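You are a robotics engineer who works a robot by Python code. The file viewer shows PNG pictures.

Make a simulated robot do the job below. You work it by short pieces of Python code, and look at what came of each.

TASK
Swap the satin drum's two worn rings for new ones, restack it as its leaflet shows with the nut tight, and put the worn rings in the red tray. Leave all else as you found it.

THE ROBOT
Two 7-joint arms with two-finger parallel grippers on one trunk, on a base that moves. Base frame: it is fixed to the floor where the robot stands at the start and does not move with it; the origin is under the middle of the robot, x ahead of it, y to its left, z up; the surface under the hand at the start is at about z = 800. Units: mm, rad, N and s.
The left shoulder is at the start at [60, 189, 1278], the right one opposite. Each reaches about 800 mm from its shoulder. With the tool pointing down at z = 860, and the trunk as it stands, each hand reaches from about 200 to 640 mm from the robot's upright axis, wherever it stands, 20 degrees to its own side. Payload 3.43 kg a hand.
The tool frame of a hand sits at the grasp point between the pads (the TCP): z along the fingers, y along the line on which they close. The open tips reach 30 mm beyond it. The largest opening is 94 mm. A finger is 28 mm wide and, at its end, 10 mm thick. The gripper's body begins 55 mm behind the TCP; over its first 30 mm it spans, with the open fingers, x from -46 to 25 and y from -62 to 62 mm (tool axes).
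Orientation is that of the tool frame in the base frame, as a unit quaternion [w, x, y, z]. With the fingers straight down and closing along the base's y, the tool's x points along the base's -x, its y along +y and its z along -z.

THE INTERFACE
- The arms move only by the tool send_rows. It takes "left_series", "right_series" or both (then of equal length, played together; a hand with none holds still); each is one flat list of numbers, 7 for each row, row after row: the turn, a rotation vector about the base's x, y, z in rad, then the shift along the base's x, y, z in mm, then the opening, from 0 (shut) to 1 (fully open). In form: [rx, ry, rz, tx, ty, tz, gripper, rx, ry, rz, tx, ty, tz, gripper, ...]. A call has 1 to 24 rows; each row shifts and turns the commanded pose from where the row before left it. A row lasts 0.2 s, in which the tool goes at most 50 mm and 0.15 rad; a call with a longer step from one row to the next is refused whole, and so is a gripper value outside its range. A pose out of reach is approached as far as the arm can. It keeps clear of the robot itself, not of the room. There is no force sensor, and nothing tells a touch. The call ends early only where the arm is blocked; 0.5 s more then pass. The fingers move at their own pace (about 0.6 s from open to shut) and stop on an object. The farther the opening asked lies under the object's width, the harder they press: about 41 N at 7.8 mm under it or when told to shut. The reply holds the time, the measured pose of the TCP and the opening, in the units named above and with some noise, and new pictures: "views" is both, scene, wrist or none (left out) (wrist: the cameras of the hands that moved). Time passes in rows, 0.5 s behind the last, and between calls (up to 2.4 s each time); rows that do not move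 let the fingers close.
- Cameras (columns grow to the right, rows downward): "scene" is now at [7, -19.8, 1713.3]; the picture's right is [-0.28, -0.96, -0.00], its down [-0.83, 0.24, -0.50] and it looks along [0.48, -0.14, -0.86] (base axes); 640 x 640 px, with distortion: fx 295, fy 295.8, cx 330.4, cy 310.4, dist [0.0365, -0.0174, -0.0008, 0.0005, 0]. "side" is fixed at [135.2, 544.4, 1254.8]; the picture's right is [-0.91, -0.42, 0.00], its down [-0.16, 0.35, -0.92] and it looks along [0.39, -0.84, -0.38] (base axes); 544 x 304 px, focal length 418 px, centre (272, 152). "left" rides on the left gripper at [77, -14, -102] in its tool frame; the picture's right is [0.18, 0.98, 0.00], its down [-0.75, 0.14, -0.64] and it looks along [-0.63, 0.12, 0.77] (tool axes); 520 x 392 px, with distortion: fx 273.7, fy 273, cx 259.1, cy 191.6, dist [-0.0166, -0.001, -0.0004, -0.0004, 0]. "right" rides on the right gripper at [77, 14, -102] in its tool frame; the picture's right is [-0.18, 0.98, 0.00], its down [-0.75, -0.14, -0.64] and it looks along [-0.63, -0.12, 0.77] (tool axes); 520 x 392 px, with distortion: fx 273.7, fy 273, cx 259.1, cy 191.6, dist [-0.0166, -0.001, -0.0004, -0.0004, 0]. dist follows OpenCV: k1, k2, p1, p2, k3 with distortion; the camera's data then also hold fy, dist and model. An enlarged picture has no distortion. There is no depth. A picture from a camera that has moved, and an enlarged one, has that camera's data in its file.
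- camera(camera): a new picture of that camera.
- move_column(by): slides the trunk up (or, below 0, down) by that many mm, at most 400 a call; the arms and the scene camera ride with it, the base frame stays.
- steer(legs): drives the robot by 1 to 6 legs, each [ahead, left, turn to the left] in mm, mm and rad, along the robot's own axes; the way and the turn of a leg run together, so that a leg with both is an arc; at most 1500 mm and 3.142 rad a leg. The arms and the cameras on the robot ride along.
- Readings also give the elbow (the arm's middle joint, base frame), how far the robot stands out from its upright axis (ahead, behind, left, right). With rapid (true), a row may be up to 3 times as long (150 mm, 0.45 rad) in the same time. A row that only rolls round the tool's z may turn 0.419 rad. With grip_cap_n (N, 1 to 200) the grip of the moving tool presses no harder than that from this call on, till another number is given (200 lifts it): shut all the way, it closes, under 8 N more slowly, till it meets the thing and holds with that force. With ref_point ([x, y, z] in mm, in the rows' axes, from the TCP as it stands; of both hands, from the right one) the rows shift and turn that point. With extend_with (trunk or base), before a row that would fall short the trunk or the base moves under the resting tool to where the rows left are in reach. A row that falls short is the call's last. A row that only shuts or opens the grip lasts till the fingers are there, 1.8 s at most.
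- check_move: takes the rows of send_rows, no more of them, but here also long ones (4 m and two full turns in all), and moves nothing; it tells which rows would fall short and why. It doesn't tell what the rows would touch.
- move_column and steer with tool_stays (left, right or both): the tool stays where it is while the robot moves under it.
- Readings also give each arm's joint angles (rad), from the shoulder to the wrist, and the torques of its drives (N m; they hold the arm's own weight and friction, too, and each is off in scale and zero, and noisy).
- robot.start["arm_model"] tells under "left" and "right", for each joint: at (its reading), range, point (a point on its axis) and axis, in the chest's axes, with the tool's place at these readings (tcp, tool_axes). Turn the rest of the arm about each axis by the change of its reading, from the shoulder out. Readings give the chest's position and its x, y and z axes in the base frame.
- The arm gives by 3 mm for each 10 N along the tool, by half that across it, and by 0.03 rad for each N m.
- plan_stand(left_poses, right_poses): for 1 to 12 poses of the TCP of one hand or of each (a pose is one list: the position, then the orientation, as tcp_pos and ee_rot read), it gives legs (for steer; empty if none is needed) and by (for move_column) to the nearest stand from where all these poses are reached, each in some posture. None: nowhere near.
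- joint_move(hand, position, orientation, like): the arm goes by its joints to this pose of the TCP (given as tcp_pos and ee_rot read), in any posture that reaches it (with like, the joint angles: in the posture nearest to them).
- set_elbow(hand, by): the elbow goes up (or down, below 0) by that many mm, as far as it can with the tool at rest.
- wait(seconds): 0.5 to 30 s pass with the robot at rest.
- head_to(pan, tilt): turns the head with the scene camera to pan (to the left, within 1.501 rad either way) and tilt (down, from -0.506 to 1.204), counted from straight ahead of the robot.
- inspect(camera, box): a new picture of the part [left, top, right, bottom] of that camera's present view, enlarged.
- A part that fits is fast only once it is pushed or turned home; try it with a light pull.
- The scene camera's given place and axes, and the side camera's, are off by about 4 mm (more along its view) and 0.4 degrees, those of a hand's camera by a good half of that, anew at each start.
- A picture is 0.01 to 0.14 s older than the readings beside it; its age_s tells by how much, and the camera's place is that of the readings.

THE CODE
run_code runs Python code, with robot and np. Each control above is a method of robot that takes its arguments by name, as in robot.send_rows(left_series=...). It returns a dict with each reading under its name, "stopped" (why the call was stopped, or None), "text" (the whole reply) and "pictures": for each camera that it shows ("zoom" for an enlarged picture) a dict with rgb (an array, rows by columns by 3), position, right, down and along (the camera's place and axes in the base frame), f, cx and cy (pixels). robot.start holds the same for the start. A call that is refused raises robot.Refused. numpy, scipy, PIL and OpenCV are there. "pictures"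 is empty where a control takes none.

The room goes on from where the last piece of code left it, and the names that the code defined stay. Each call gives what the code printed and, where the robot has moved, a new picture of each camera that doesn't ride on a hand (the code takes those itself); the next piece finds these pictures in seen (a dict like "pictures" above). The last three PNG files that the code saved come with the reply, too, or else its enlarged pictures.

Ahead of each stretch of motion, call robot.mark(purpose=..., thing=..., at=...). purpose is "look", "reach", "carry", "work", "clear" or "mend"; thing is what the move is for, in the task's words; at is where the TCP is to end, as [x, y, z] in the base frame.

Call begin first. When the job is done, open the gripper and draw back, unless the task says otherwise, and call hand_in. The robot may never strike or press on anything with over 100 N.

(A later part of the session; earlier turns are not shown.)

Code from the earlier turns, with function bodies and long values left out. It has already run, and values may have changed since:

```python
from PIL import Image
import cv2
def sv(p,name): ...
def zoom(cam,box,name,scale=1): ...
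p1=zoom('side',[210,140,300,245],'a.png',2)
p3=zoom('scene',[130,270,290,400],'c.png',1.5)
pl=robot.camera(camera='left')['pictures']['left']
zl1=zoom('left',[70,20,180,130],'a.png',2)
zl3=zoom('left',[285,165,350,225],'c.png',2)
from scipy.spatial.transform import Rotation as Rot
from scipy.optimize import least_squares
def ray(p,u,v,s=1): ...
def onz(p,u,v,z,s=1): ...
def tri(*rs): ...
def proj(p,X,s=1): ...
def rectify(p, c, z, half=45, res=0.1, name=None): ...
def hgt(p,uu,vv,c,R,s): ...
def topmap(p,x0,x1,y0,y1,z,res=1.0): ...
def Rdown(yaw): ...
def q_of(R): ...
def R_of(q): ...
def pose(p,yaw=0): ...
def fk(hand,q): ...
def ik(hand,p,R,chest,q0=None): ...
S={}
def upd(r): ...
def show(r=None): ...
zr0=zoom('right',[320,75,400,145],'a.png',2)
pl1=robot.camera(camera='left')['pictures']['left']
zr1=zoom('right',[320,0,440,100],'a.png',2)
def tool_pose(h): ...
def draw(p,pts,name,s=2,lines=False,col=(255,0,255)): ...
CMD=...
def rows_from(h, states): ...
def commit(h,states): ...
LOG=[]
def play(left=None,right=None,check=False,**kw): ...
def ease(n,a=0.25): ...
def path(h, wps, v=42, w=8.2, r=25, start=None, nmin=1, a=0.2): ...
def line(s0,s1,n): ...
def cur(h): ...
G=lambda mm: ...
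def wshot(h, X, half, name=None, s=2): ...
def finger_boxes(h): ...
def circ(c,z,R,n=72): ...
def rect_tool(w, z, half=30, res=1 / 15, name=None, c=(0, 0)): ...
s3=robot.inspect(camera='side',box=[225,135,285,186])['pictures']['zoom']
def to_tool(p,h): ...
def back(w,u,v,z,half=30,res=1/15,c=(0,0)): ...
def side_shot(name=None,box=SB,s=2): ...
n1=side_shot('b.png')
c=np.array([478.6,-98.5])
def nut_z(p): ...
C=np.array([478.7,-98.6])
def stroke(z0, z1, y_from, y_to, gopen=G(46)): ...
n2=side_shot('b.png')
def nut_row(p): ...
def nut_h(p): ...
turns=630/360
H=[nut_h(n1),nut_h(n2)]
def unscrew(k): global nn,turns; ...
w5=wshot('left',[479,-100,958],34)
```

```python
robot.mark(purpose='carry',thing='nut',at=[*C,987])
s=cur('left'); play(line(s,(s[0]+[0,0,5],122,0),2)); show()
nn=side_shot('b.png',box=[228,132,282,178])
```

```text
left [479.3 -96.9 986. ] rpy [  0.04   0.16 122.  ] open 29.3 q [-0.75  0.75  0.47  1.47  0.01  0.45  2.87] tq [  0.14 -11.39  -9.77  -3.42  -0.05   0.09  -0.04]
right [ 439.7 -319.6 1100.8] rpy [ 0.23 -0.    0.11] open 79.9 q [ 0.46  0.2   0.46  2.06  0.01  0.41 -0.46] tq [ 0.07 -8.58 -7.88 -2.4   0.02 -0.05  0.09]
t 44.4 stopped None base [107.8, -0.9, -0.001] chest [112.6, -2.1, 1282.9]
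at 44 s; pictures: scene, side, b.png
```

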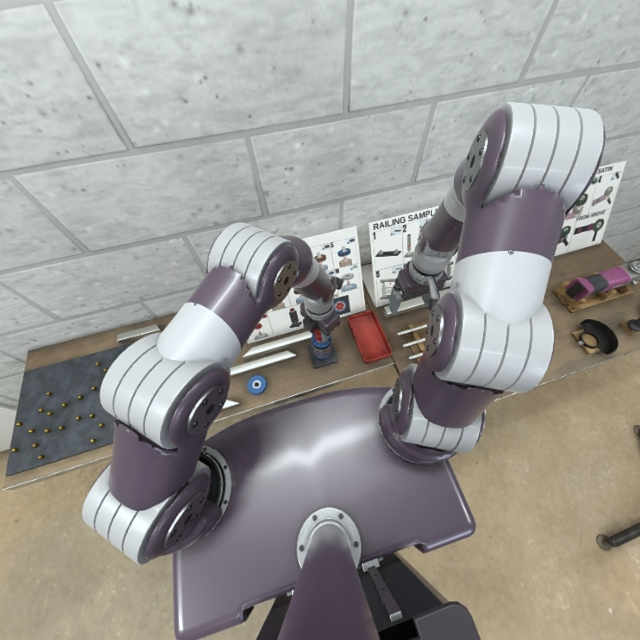

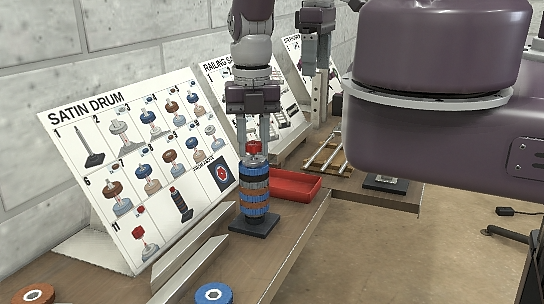

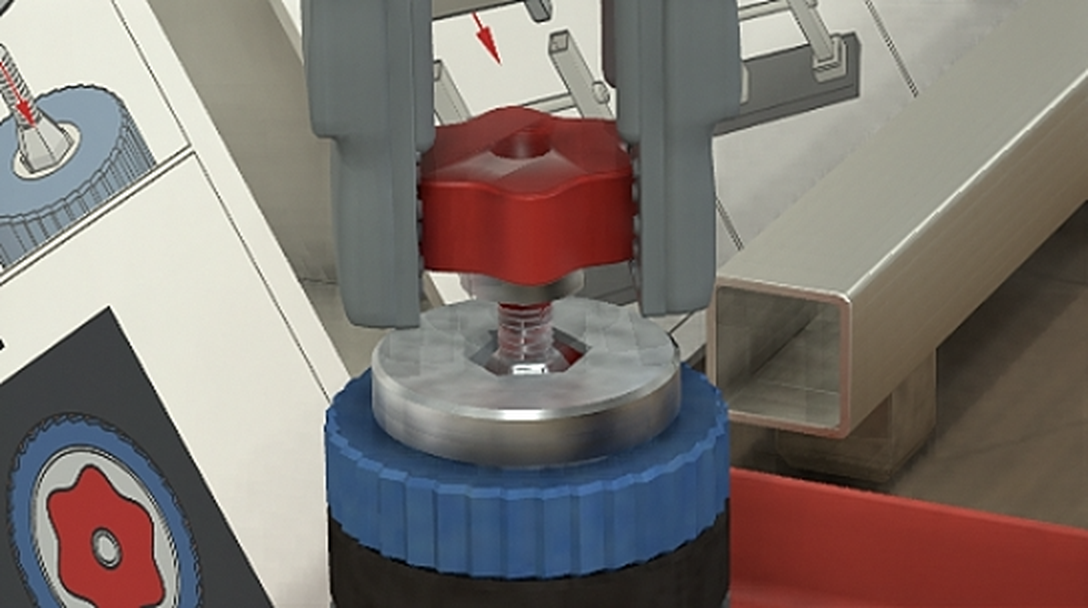

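```python
m1=topmap(p3,350,560,-20,380,799,0.4); m2=topmap(pl,350,560,-20,380,799,0.4)
for m in(m1,m2):
    for (x,y,r_) in[(425,35,18),(448,205,22),(450,290,29)]:
        cv2.circle(m,(int((380-y)/.4),int((560-x)/.4)),int(r_/.4),(255,0,255),1)
Image.fromarray(np.vstack([m1,m2])).save('a.png')
for l in LOG: print(l['left'][0],round(l['left'][1]),l['left'][2]-l['left'][0])
# bench height from the side view, with its offset at the drum
print([round(hgt(p1,537,vv,c,29,2),1) for vv in(167,208,248,286,324,362,399,436)])
print('plate corner', tri(ray(p1,600,573,2),ray(zl1,833,143,2)), tri(ray(zr1,590,23,2),ray(zl1,833,143,2)),tri(ray(zr0,765,108,2),ray(zl1,833,143,2)))
print('brown', tri(ray(zl3,499,415,2),ray(pl1,668,303,2)))
```

```text
[ 479.   -99.8 1010. ] -148 [0.9 0.9 1.2]
[478.5 -99.5 977. ] -208 [-1.4  0.5  0.7]
[479.2 -99.3 977.1] -188 [-1.8  0.5  0.8]
[479.2 -99.3 978.6] 122 [-0.9  1.8  0.4]
[478.7 -98.6 978.6] -178 [ 1.2 -0.7  1.7]
[478.7 -98.6 981.5] 122 [ 0.9  1.3 -1. ]
[478.7  -98.6  979.49] -178 [ 0.    0.3  -1.79]
[478.7  -98.6  982.53] 122 [ 0.6   0.1  -2.63]
[478.7  -98.6  980.53] -178 [-0.3   0.9  -3.13]
[478.7  -98.6  983.57] 122 [-0.4   1.3  -3.37]
[478.7  -98.6  981.57] -178 [ 0.4   0.7  -3.07]
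[478.7  -98.6  984.61] 122 [-0.4   1.1  -3.71]
[478.7  -98.6  989.61] 122 [ 0.6   1.7  -3.61]
[np.float64(932.2), np.float64(917.8), np.float64(903.5), np.float64(889.7), np.float64(875.8), np.float64(861.6), np.float64(847.7), np.float64(833.5)]
plate corner (array([437.78, -62.54, 793.94]), [1.75, 1.75]) (array([438.87, -62.77, 791.12]), [1.23, 1.23]) (array([439.47, -62.39, 791.51]), [0.57, 0.57])
brown (array([669.59, 233.97, 829.32]), [0.8, 0.8])
at 44 s; pictures: a.png
```

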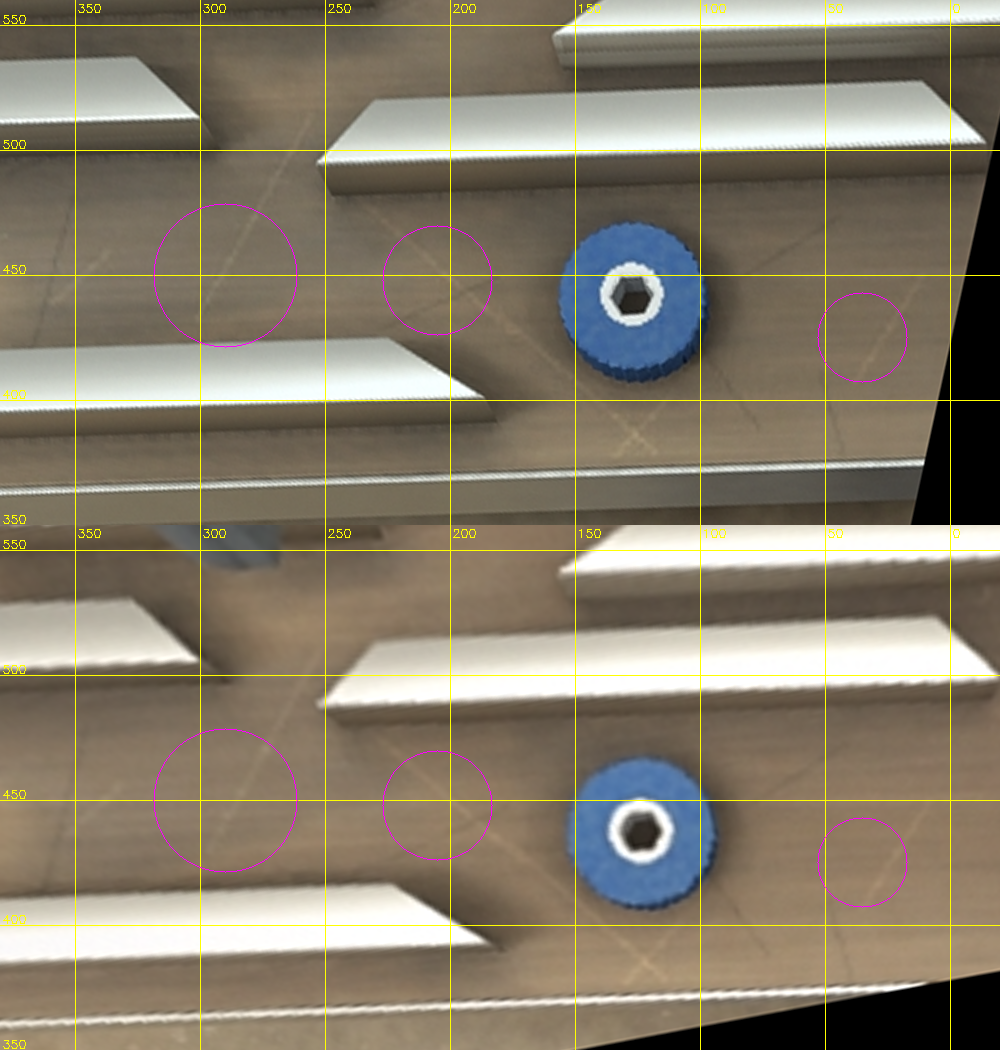

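```python
# side camera: fit a small turn so that the known drum top lands right
def shifted(p,rv,dt=np.zeros(3)):
    q=dict(p); R=Rot.from_rotvec(rv)
    for k in('right','down','along'): q[k]=R.apply(np.array(p[k],float))
    q['position']=np.array(p['position'],float)+dt; return q
cc=np.array([478.7,-98.0])
def f(x):
    rv=x[0]*np.array(s3['right'])+x[1]*np.array(s3['down'])
    return proj(shifted(s3,rv),np.r_[cc,964.0],2)[0]-[525,160]
x=least_squares(f,[0,0]).x; SRV=x[0]*np.array(s3['right'])+x[1]*np.array(s3['down']); print(np.degrees(x))
sc=lambda p: shifted(p,SRV)
P1=sc(p1)
print([round(hgt(P1,537,vv,cc,29,2),1) for vv in(167,208,248,286,324,362,399,436)])
a=np.radians(2); Rz=np.array([[np.cos(a),-np.sin(a)],[np.sin(a),np.cos(a)]])
for nm,k,uv in[('near-left',[-40,40],(600,573)),('near-right',[-40,-40],(690,455)),('far-left',[40,40],(389,523))]:
    xy=cc+Rz@k; print(nm,xy,hgt(P1,*uv,xy,0,2),hgt(P1,uv[0],uv[1]-24,xy,0,2), proj(P1,np.r_[xy,799],2))
print(tri(ray(P1,600,573,2),ray(zl1,833,143,2)))
```

```text
[ 0.19 -0.22]
[np.float64(935.2), np.float64(920.8), np.float64(906.6), np.float64(892.9), np.float64(879.0), np.float64(864.9), np.float64(851.0), np.float64(836.9)]
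near-left [437.33 -59.42] 798.8847365824929 808.1933947166249 [[600.91 572.68]]
near-right [ 440.12 -139.37] 799.103200910731 808.989716688518 [[692.81 455.26]]
far-left [517.28 -56.63] 797.7419450794805 807.2812572837574 [[387.59 519.95]]
(array([438.54, -61.08, 797.53]), [0.07, 0.07])
at 44 s; pictures: none, as the robot has not moved
```

```python
def resync(h,p=None):
    CMD[h]['p']=np.array(S[h+'_tcp_pos'] if p is None else p,float)
resync('left',[478.9,-97.4,986.0])
NUT=np.array([425,35.])
robot.mark(purpose='carry',thing='nut',at=[*NUT,831])
st=path('left',[([478.9,-97.4,1022],122,0),([*NUT,960],72,0),([*NUT,836],60,0)],r=22)
st=[(np.array([478.9,-97.4,996]),122,0)]+path('left',[([478.9,-97.4,1024],122,0),([440,0,990],90,0),([*NUT,920],66,0),([*NUT,836],60,0)],r=22,start=(np.array([478.9,-97.4,996]),122,0))+[(np.r_[NUT,831],60,0)]
print(len(st)); play(st); show()
def side_at(X,half=40,name='a.png'):
    p=robot.start['pictures']['side']; u,v=proj(sc(p),np.array(X,float))[0]; d=np.dot(np.array(X)-p['position'],p['along']); k=half/d*p['f']
    u=min(u,543-k*1.78); v=min(v,303-k); u=max(u,k*1.78); v=max(v,k)
    return sc(side_shot(name,box=[int(round(b)) for b in(u-k*1.78,v-k,u+k*1.78,v+k)]))
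q=side_at([*NUT,815])
w6=wshot('left',[*NUT,815],40,'b.png')
```

```text
13
left [425.4  34.3 834.5] rpy [ 0.07  0.36 60.  ] open 29.3 q [-0.54  1.03  0.65  1.56 -0.05 -0.1   1.64] tq [ 0.26 -6.92 -3.47 -0.37 -0.47 -0.04  0.18]
right [ 437.8 -320.  1101.8] rpy [ 0.23 -0.    0.11] open 79.9 q [ 0.46  0.2   0.48  2.05  0.01  0.41 -0.46] tq [-0.67 -8.51 -7.91 -2.52 -0.08  0.02  0.17]
t 47.3 stopped None base [107.8, -1.0, -0.001] chest [111.0, -0.9, 1284.1]
at 47 s; pictures: scene, side, a.png, b.png
```

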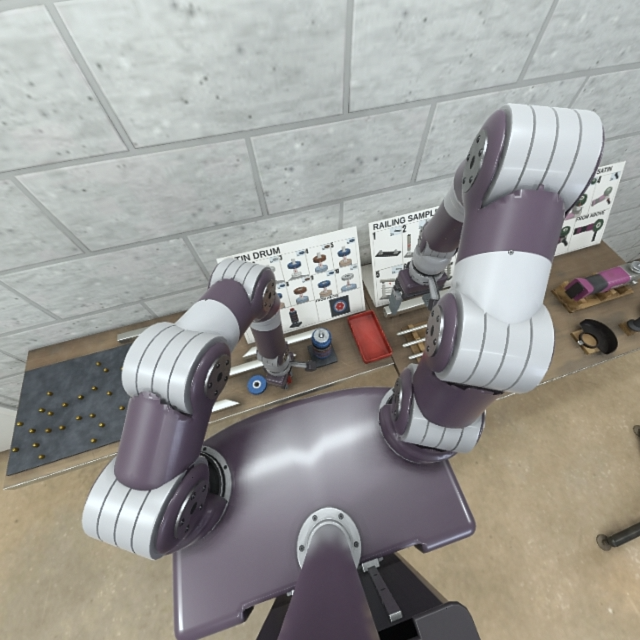

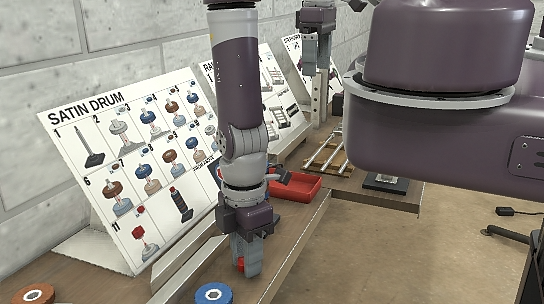

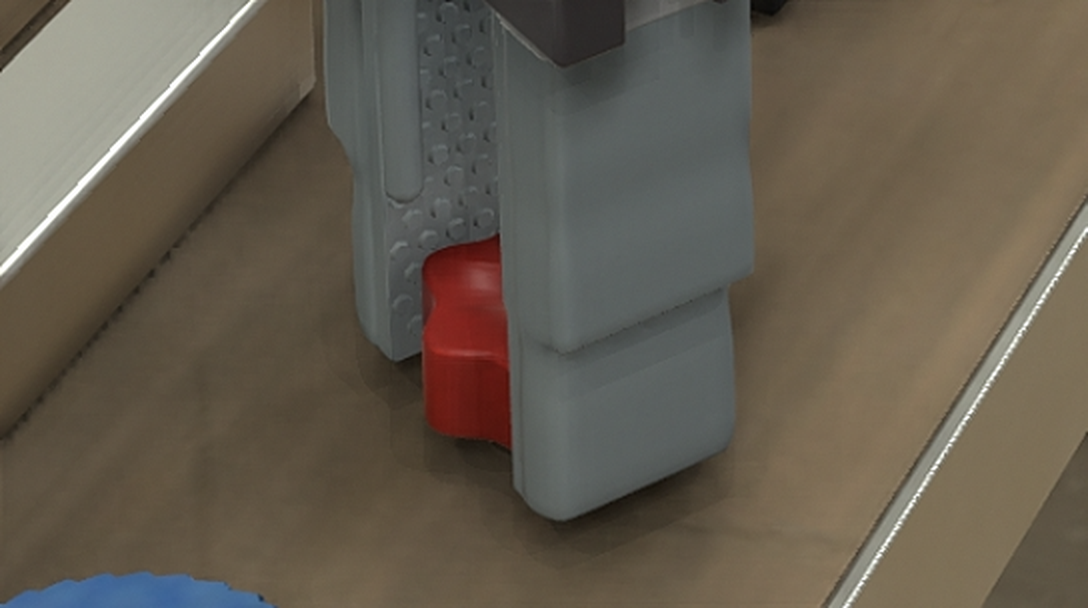

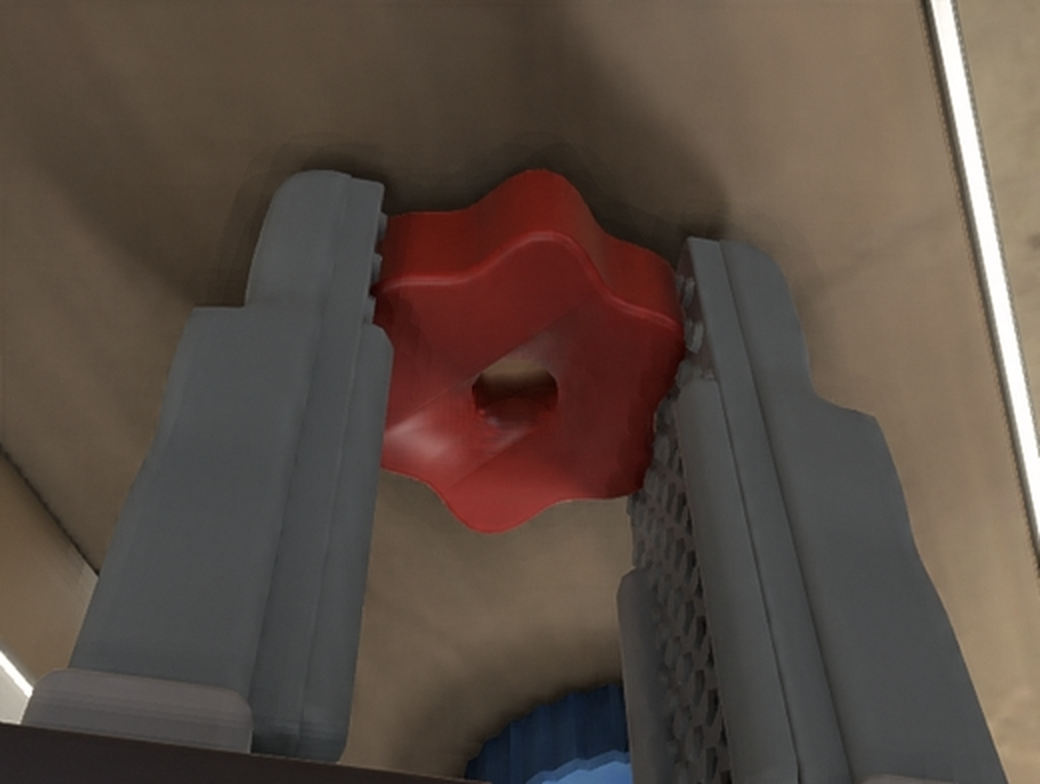

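```python
def fboxes(t,R,w):
    out=[]
    for s in(1,-1):
        out.append(t+R.apply(np.array([[14,s*w,30],[-14,s*w,30],[-14,s*(w+10),30],[14,s*(w+10),30]],float)))
        out.append(t+R.apply(np.array([[14,s*w,0],[-14,s*w,0],[-14,s*w,30],[14,s*w,30]],float)))
    return out
draw(q,fboxes(*tool_pose('left'),15.5),'a.png',lines=True)
draw(sc(n1),fboxes(np.array([478.3,-97.8,979.]),Rdown(np.radians(122)),15.5)+[circ(cc,965.15,18),circ(cc,935,29),circ(cc,943,22)],'b.png',lines=True)
draw(sc(nn),fboxes(np.array([478.9,-97.4,986.]),Rdown(np.radians(122)),15.5)+[circ(cc,974.8,18),circ(cc,935,29),circ(cc,943,22)],'c.png',lines=True)
```

```text
at 47 s; pictures: a.png, b.png, c.png
```

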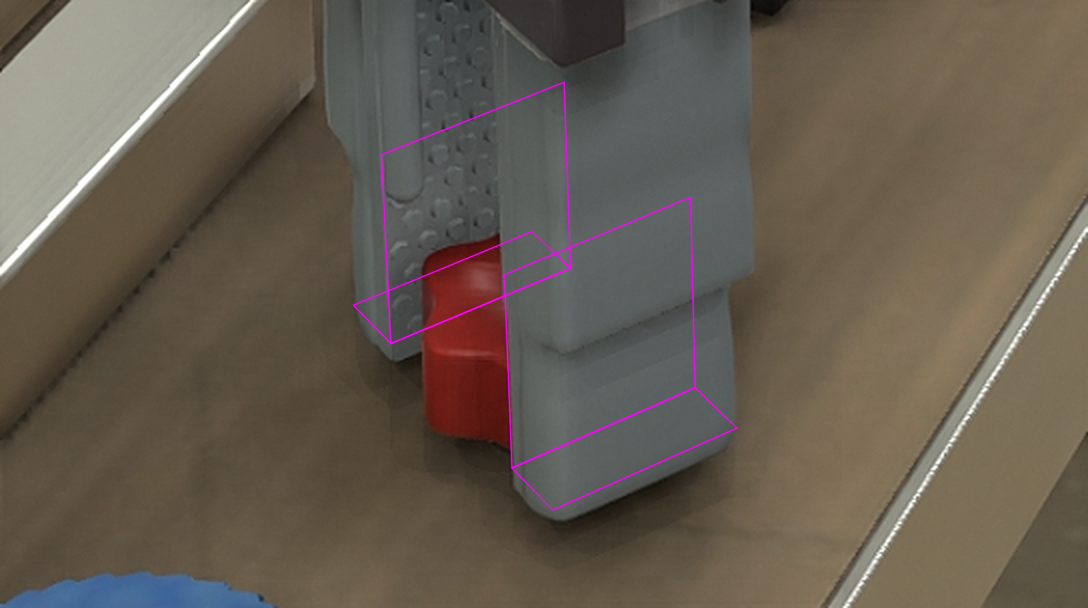

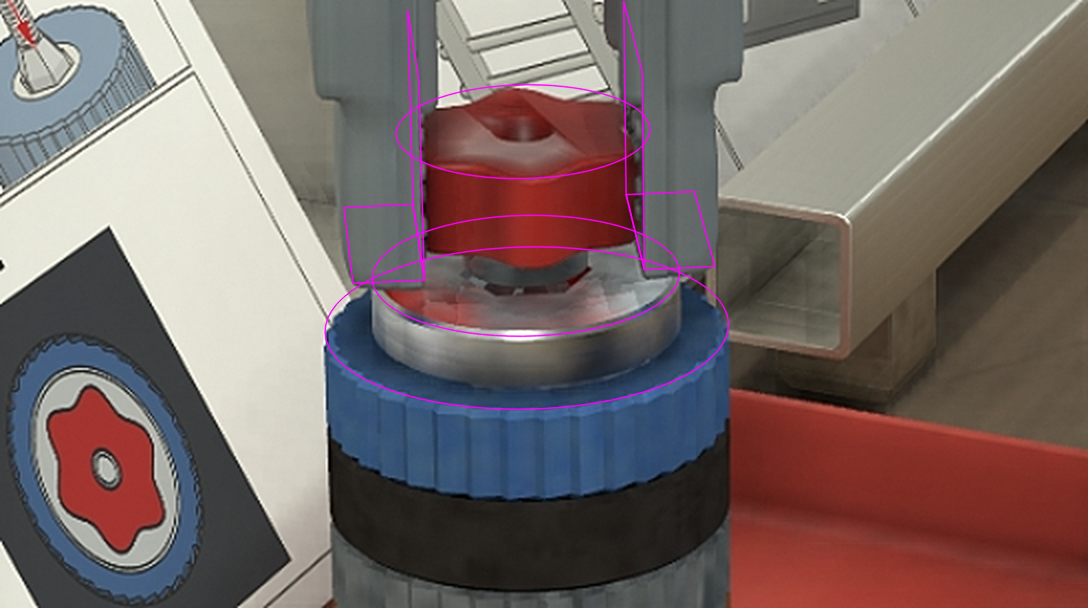

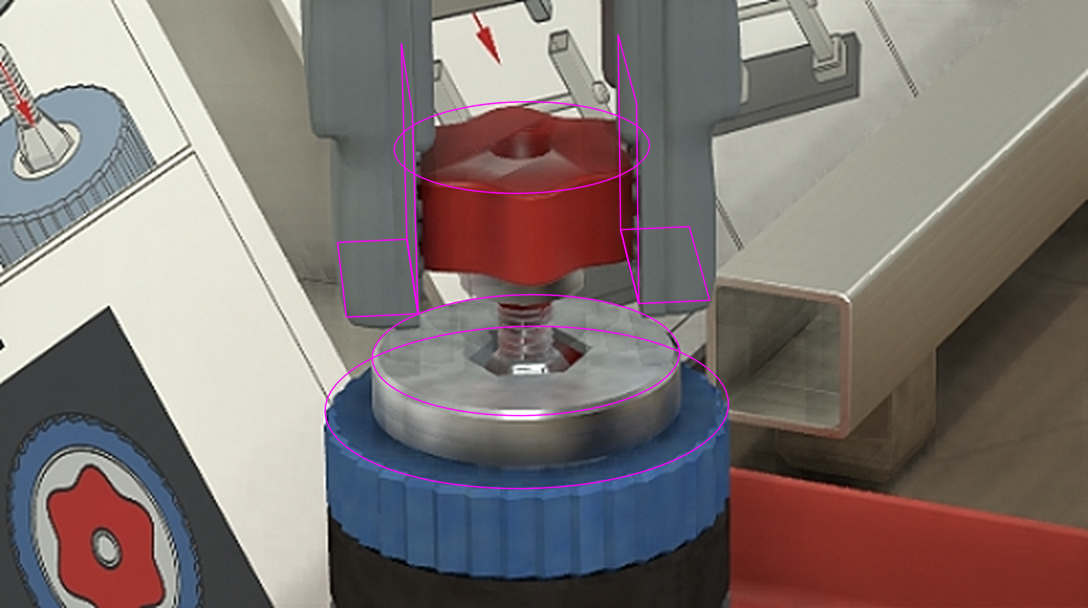

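```python
resync('left',[425,35,833.5])
robot.mark(purpose='clear',thing='nut',at=[*NUT,880])
s0=(np.r_[NUT,834.5],60,G(50))
play([s0,(np.r_[NUT,850],60,G(50)),(np.r_[NUT,885],58,G(52))])
show()
w7=wshot('left',[*NUT,815],40,'b.png')
robot.mark(purpose='reach',thing='washer',at=[478.7,-98,1000])
play(path('left',[([432,15,1010],35,G(60)),([478.7,-98,1015],5,G(60)),([478.7,-98,1000],2,G(60))],r=40)); show()
w8=wshot('left',[478.7,-98,943],36,'a.png')
q=side_at([478.7,-98,950],35,'c.png')
```

```text
left [426.4  35.1 882.3] rpy [ 0.06  0.1  58.  ] open 52.4 q [-0.54  0.87  0.65  1.69 -0.04 -0.07  1.59] tq [ 0.14 -9.76 -6.33 -0.05 -0.1   0.04 -0.01]
right [ 439.1 -319.6 1100.7] rpy [ 0.23 -0.    0.11] open 79.9 q [ 0.46  0.2   0.48  2.05  0.01  0.41 -0.46] tq [-0.16 -9.15 -7.85 -2.18 -0.01 -0.07  0.11]
t 49.3 stopped None base [107.8, -1.0, -0.001] chest [112.3, -0.4, 1284.5]
left [478.5 -99.  997.9] rpy [ 0.23 -0.    2.29] open 59.4 q [-0.75  0.81  0.3   1.59 -0.01  0.45  0.8 ] tq [  0.05 -12.02  -8.8   -2.94  -0.04   0.06   0.04]
right [ 438.9 -319.3 1100.8] rpy [ 0.23 -0.    0.11] open 79.9 q [ 0.46  0.2   0.48  2.05  0.01  0.41 -0.46] tq [ 0.05 -8.25 -7.96 -2.53  0.03 -0.02  0.09]
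t 51.7 stopped None base [107.8, -1.0, -0.001] chest [112.2, -0.7, 1284.5]
at 52 s; pictures: scene, side, b.png, a.png, c.png
```

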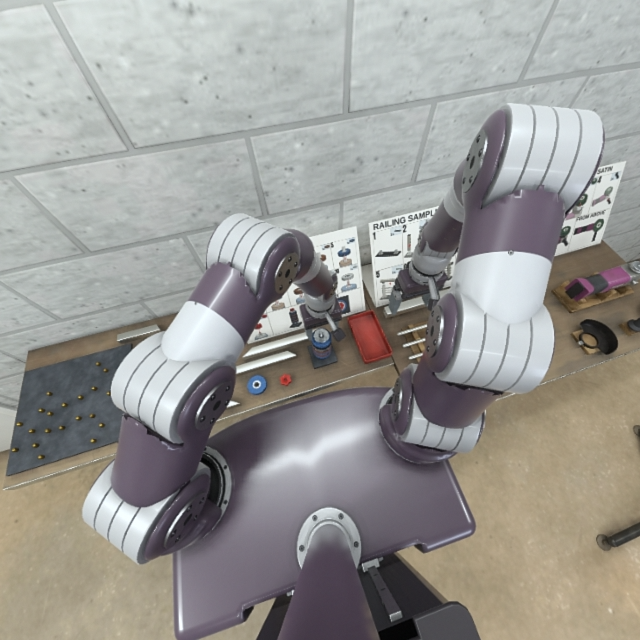

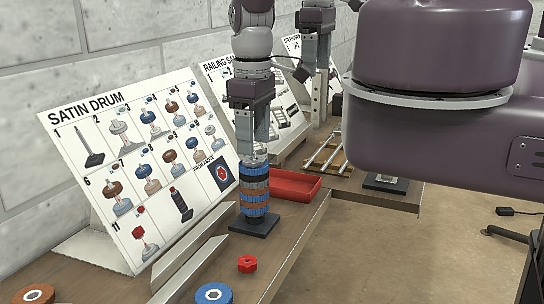

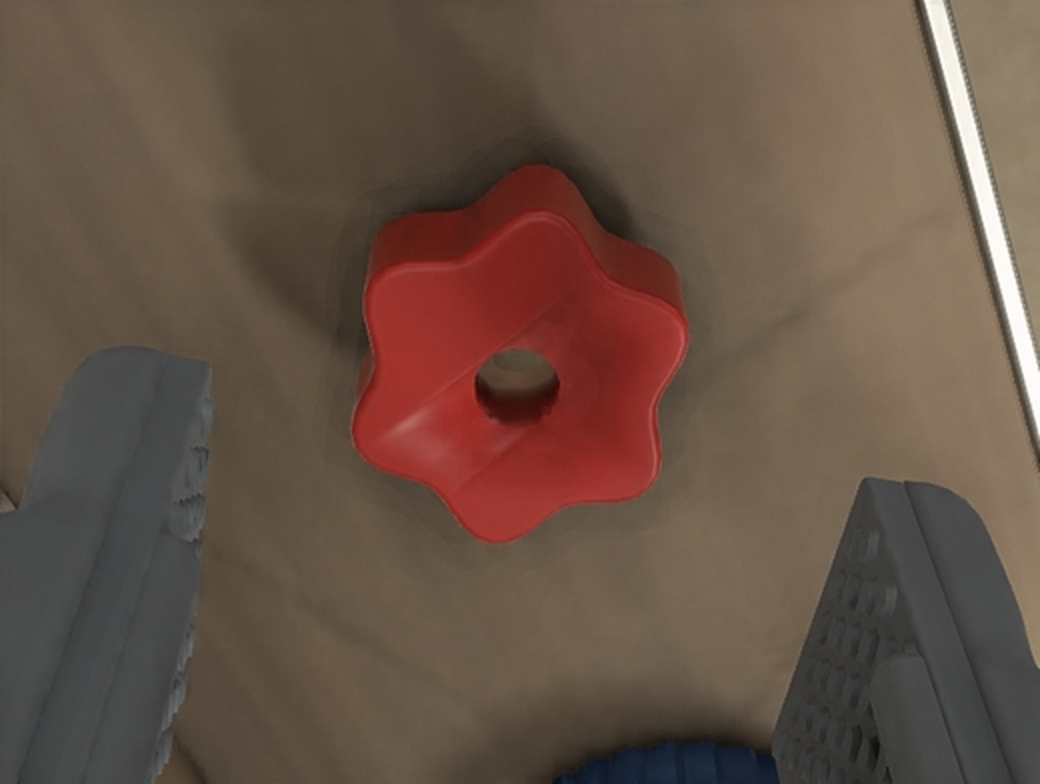

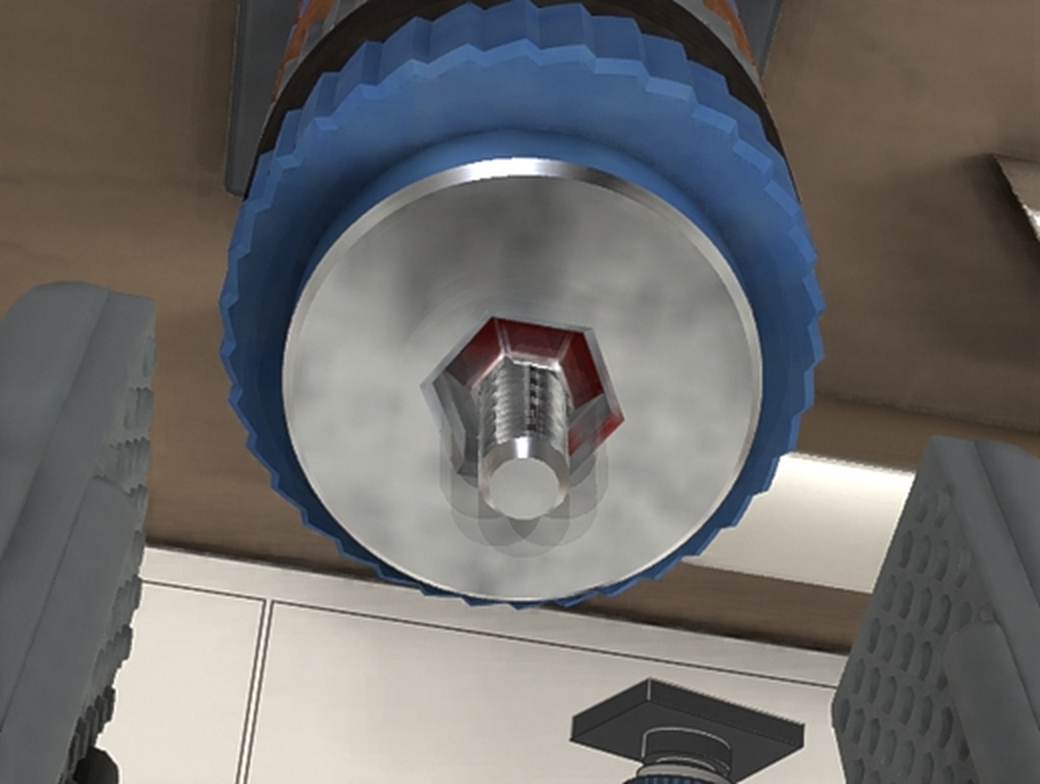

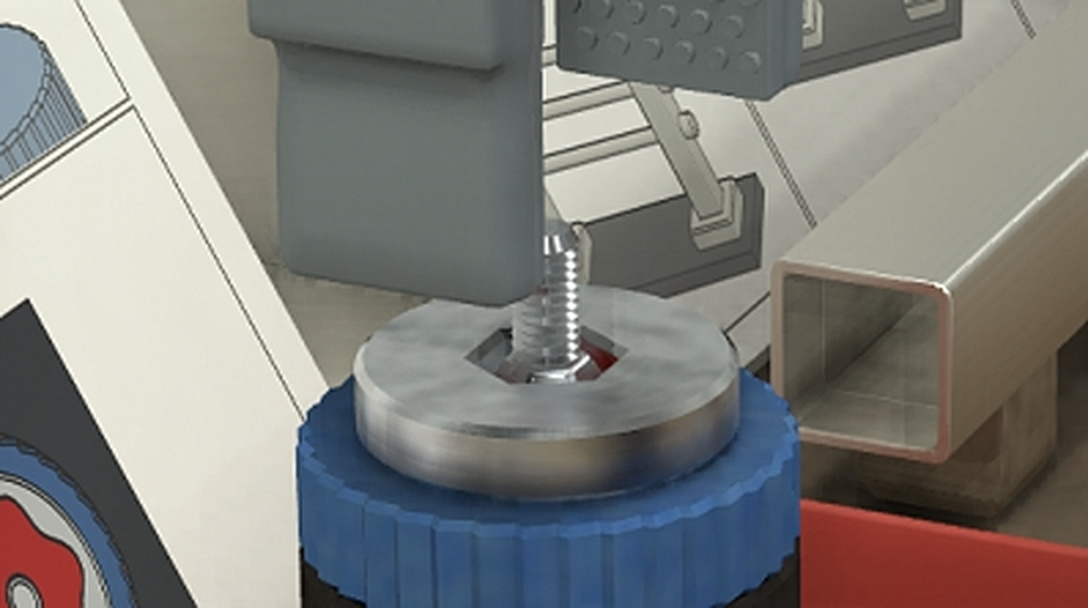

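```python
resync('left',[478.7,-98.5,997.7])
draw(q,fboxes(CMD['left']['p'],CMD['left']['R'],30.5)+[circ(cc,961,3),circ(cc,935,29),circ(cc,943,22)],'b.png',lines=True)
rect_tool(w8,53.5,half=32,res=1/15,name='a.png')
print(w8['position'],w8['pose'][0])
```

```text
[ 402.8 -117.1 1099.1] [478.5 -99.  997.9]
at 52 s; pictures: b.png, a.png
```

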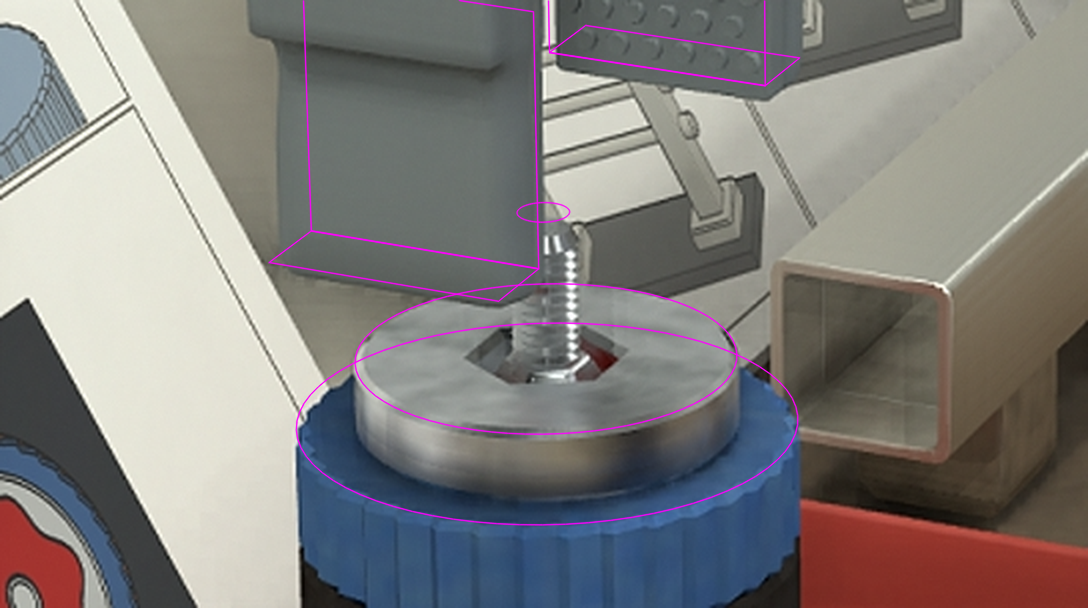

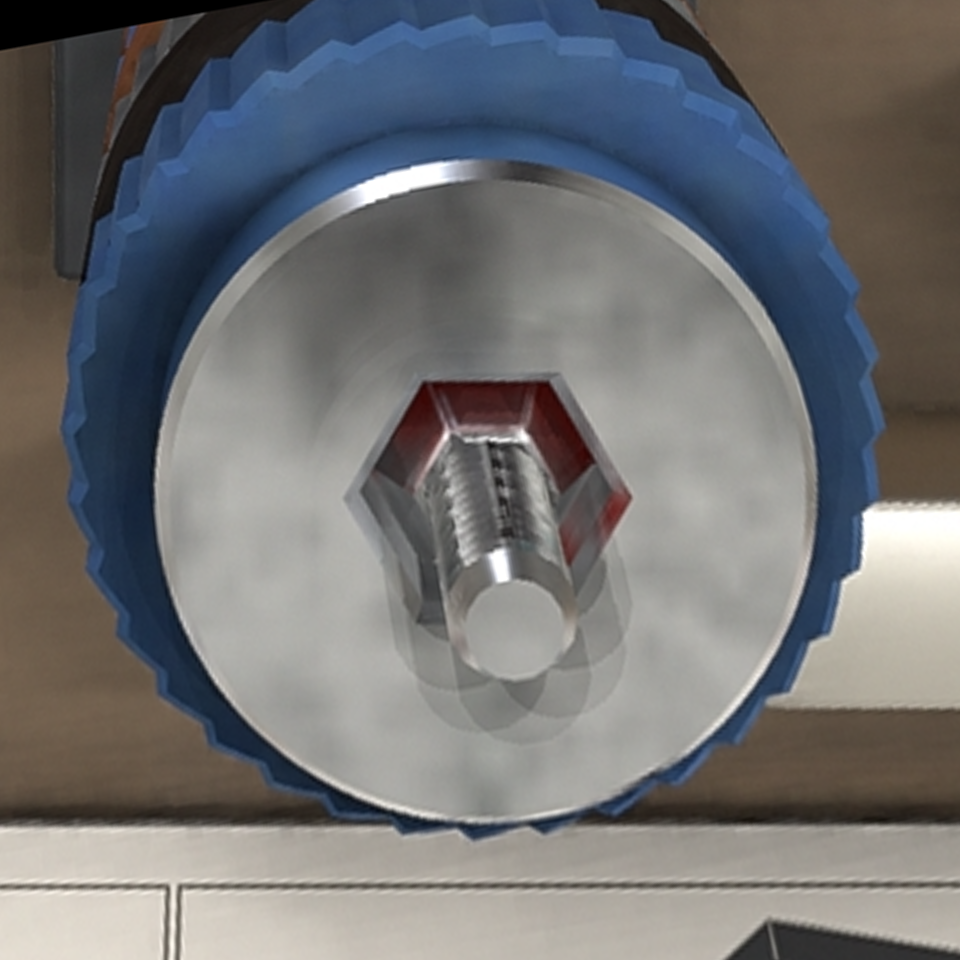

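```python
SRV0=SRV.copy()
sc=lambda p: shifted(p,SRV0,np.array([0,0,1.8]))
C=np.array([479.2,-98.1]); cc=C
robot.mark(purpose='reach',thing='washer',at=[*C,968.5])
play(path('left',[([*C,968.6],2,G(56))],v=14)); show()
q=side_at([*C,945],35,'b.png')
draw(q,fboxes(CMD['left']['p'],CMD['left']['R'],28.8)+[circ(cc,936.8,29),circ(cc,944.8,22)],'b.png',lines=True)
w9=wshot('left',[*C,943],36); rect_tool(w9,23.8,half=32,name='a.png')
```

```text
left [479.7 -98.6 970.7] rpy [-0.11  0.35  2.29] open 56.5 q [-0.74  0.88  0.31  1.55  0.01  0.4   0.77] tq [ -0.09 -11.28  -9.45  -3.22  -0.13   0.14   0.01]
right [ 439.1 -319.6 1100.7] rpy [ 0.23 -0.    0.11] open 79.9 q [ 0.46  0.2   0.48  2.05  0.01  0.41 -0.46] tq [-0.15 -8.69 -7.81 -2.38  0.   -0.04  0.13]
t 53.1 stopped None base [107.8, -1.0, -0.001] chest [112.3, -0.9, 1284.5]
at 53 s; pictures: scene, side, b.png, a.png
```

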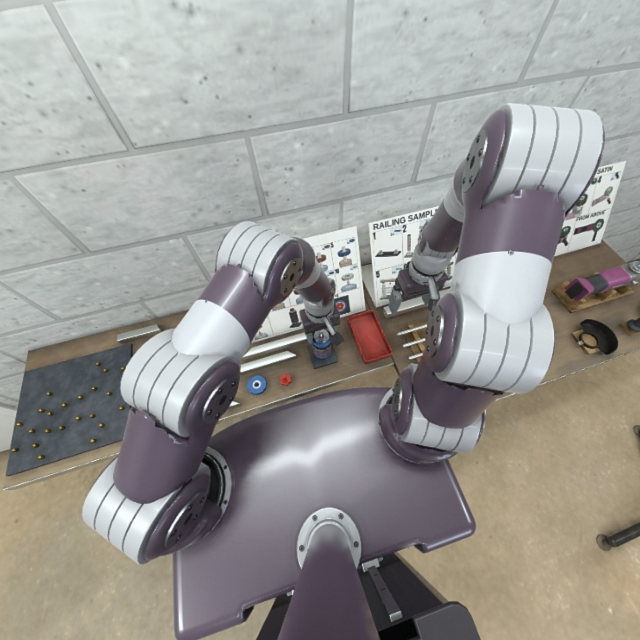

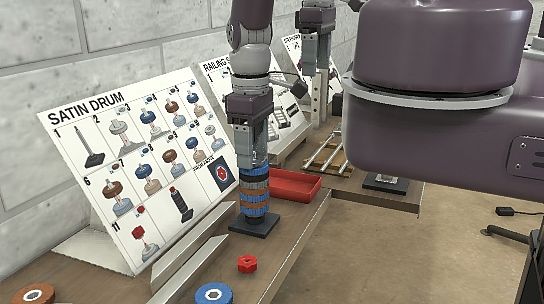

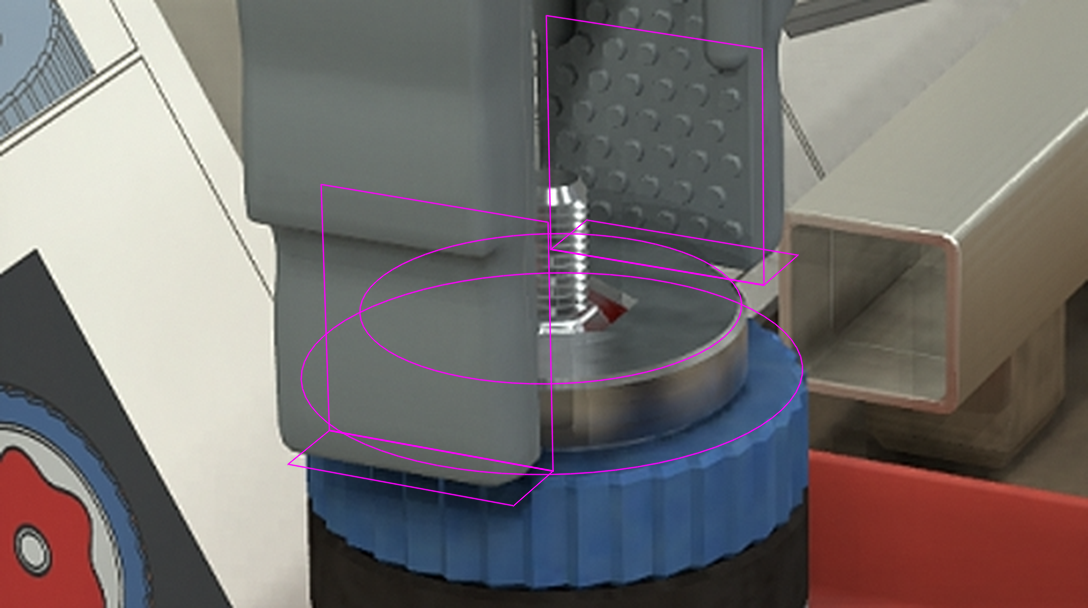

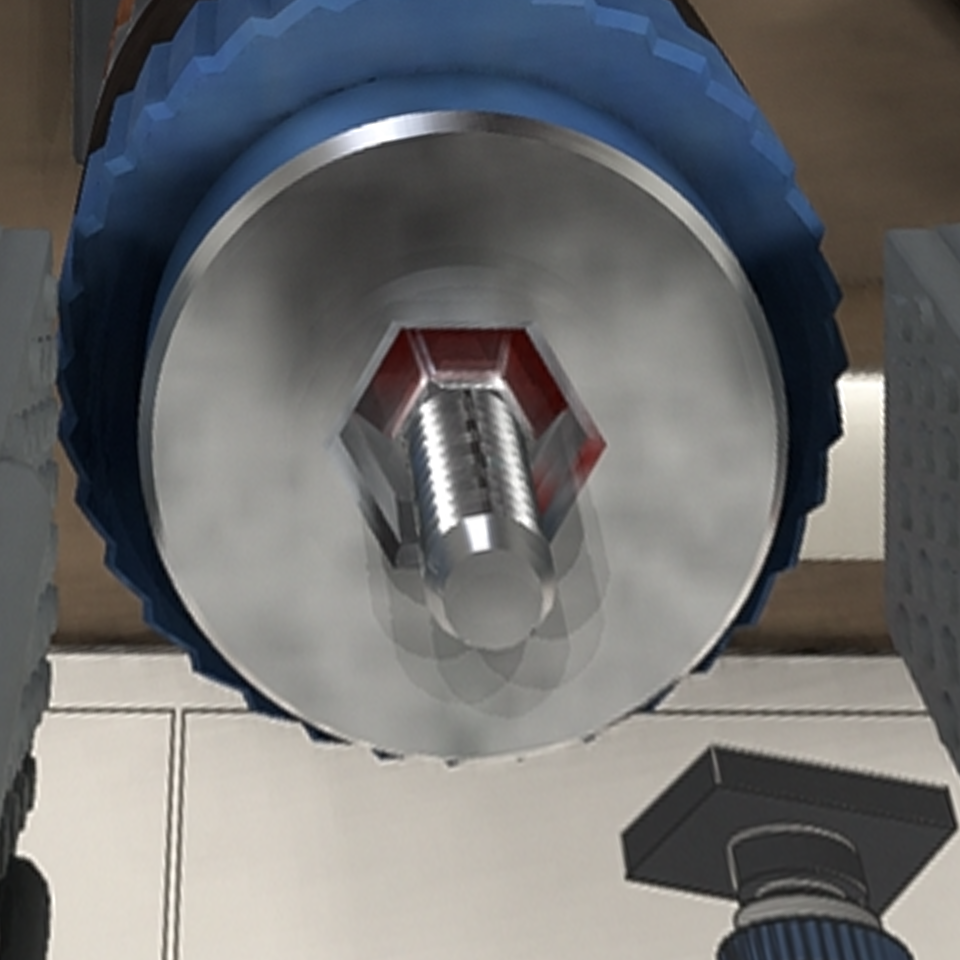

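```python
resync('left',[479.5,-98.4,970.4])
robot.mark(purpose='reach',thing='washer',at=[478.8,-98.8,968.4])
P=np.array([478.8,-98.8,968.4])
play([(P,2,G(52)),(P,2,0)]); show()
q=side_at([*C,945],35,'b.png')
w10=wshot('left',[*C,943],36); rect_tool(w10,23.8,half=32,name='a.png')
```

```text
left [479.9 -98.  968.7] rpy [0.12 0.11 2.29] open 43.0 q [-0.75  0.89  0.31  1.54  0.    0.41  0.79] tq [ -0.11 -11.36  -8.04  -2.66   0.    -0.13  -0.05]
right [ 439.  -319.4 1100.7] rpy [ 0.23 -0.    0.11] open 79.9 q [ 0.46  0.2   0.48  2.05  0.01  0.41 -0.46] tq [-0.1  -8.78 -7.95 -2.28  0.01 -0.03  0.1 ]
t 54.1 stopped None base [107.8, -1.0, -0.001] chest [112.2, -0.6, 1284.5]
at 54 s; pictures: scene, side, b.png, a.png
```

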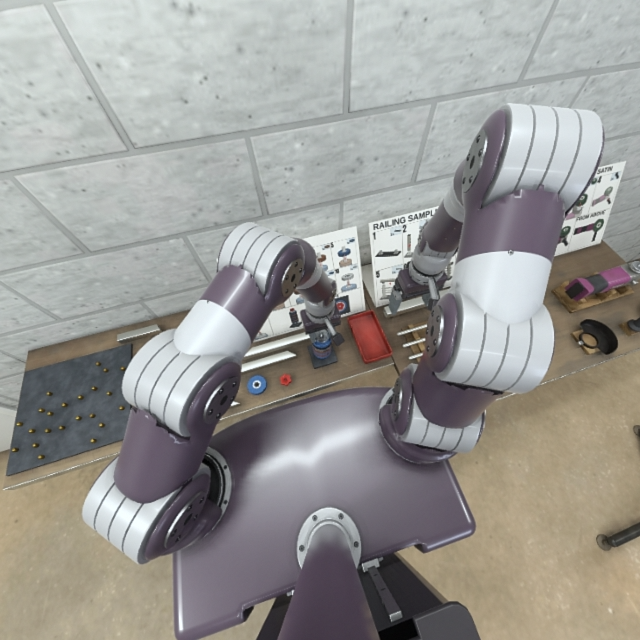

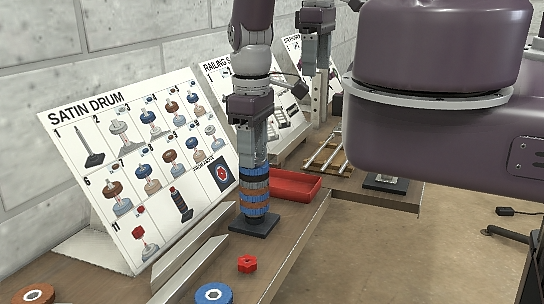

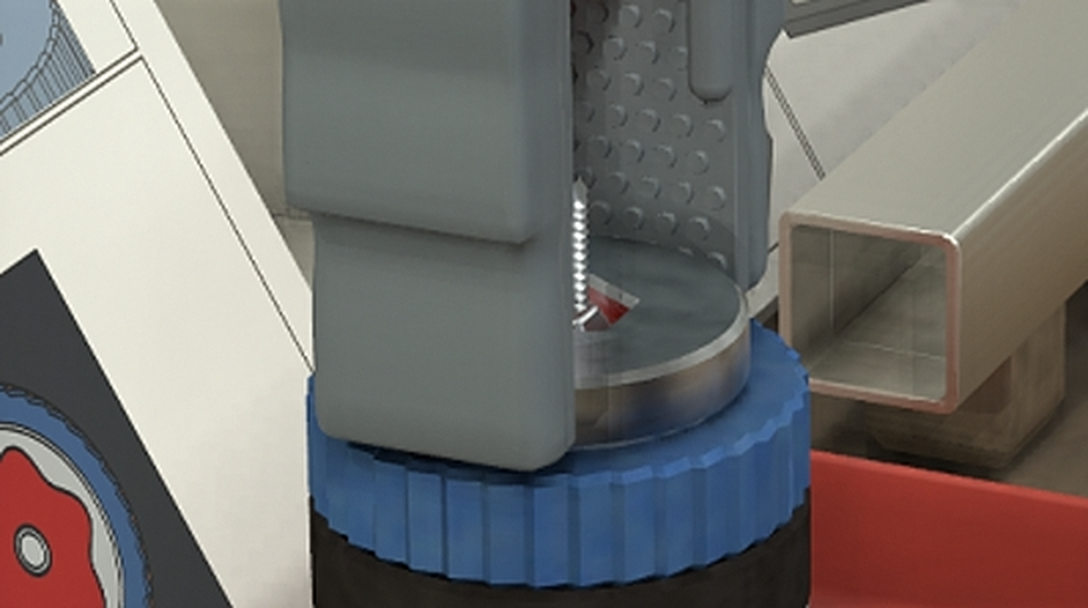

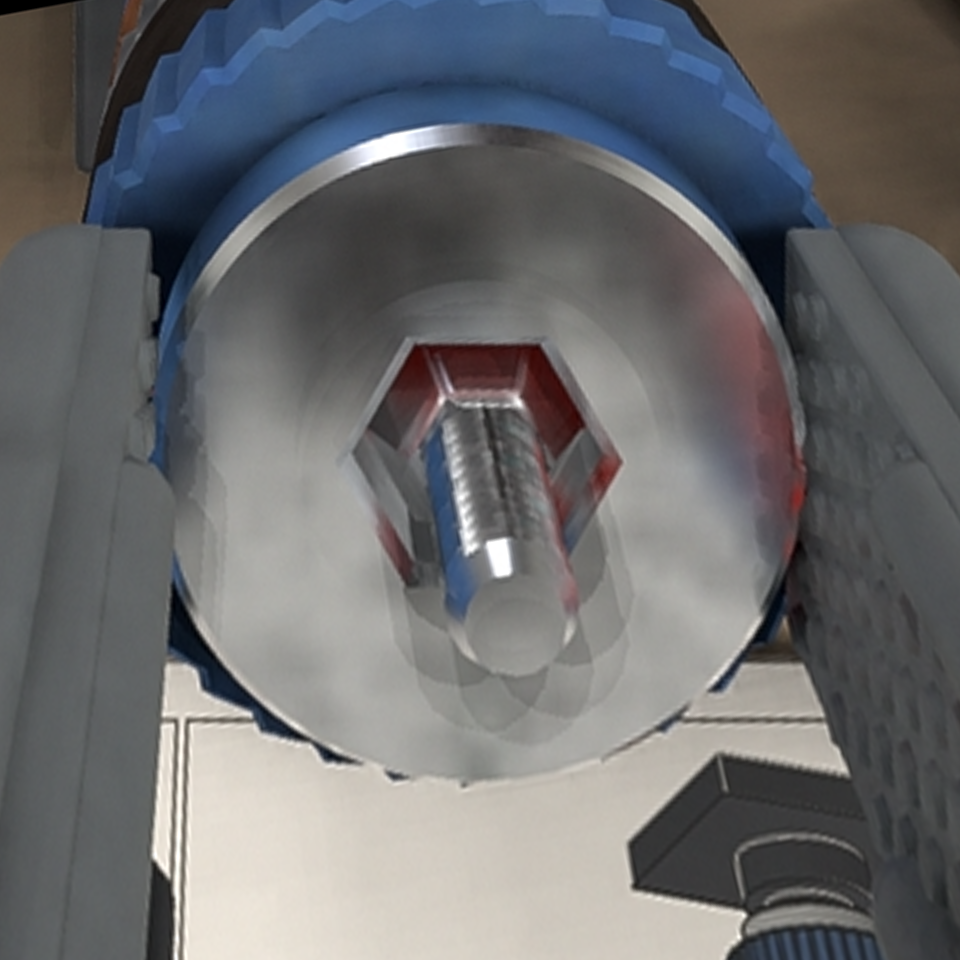

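```python
WSH=np.array([448,205.])
def lift_carry(h,ztop,wps,yaw=None,slow=(8,16),**kw):
    s=cur(h); st=[]; z=s[0][2]
    for d in slow:
        z+=d; st.append((np.r_[s[0][:2],z],s[1],s[2]))
    return st+path(h,[(np.r_[s[0][:2],ztop],s[1],s[2])]+wps,start=st[-1],**kw)
robot.mark(purpose='carry',thing='washer',at=[*WSH,833.5])
st=lift_carry('left',1025,[([458,60,990],2,0),([*WSH,900],2,0),([*WSH,839],2,0)],r=25)+[(np.r_[WSH,833.6],2,0)]
play(st); show()
w11=wshot('left',[*WSH,808],36); rect_tool(w11,23.8,half=32,name='a.png')
zoom('scene',[205,355,265,415],'b.png',1.5)
```

```text
left [448.5 207.1 831.4] rpy [0.   0.11 2.29] open 43.0 q [ 0.06  1.06  0.61  1.66  0.   -0.18 -0.02] tq [-0.24 -8.74 -4.96  0.06 -0.14 -0.08 -0.02]
right [ 439.7 -318.8 1102. ] rpy [ 0.23 -0.    0.11] open 79.9 q [ 0.46  0.19  0.49  2.05  0.01  0.41 -0.46] tq [-0.33 -8.26 -7.8  -2.59 -0.06 -0.08  0.17]
t 57.4 stopped None base [107.8, -1.0, -0.001] chest [112.8, -1.0, 1284.1]
at 57 s; pictures: scene, side, a.png, b.png
```

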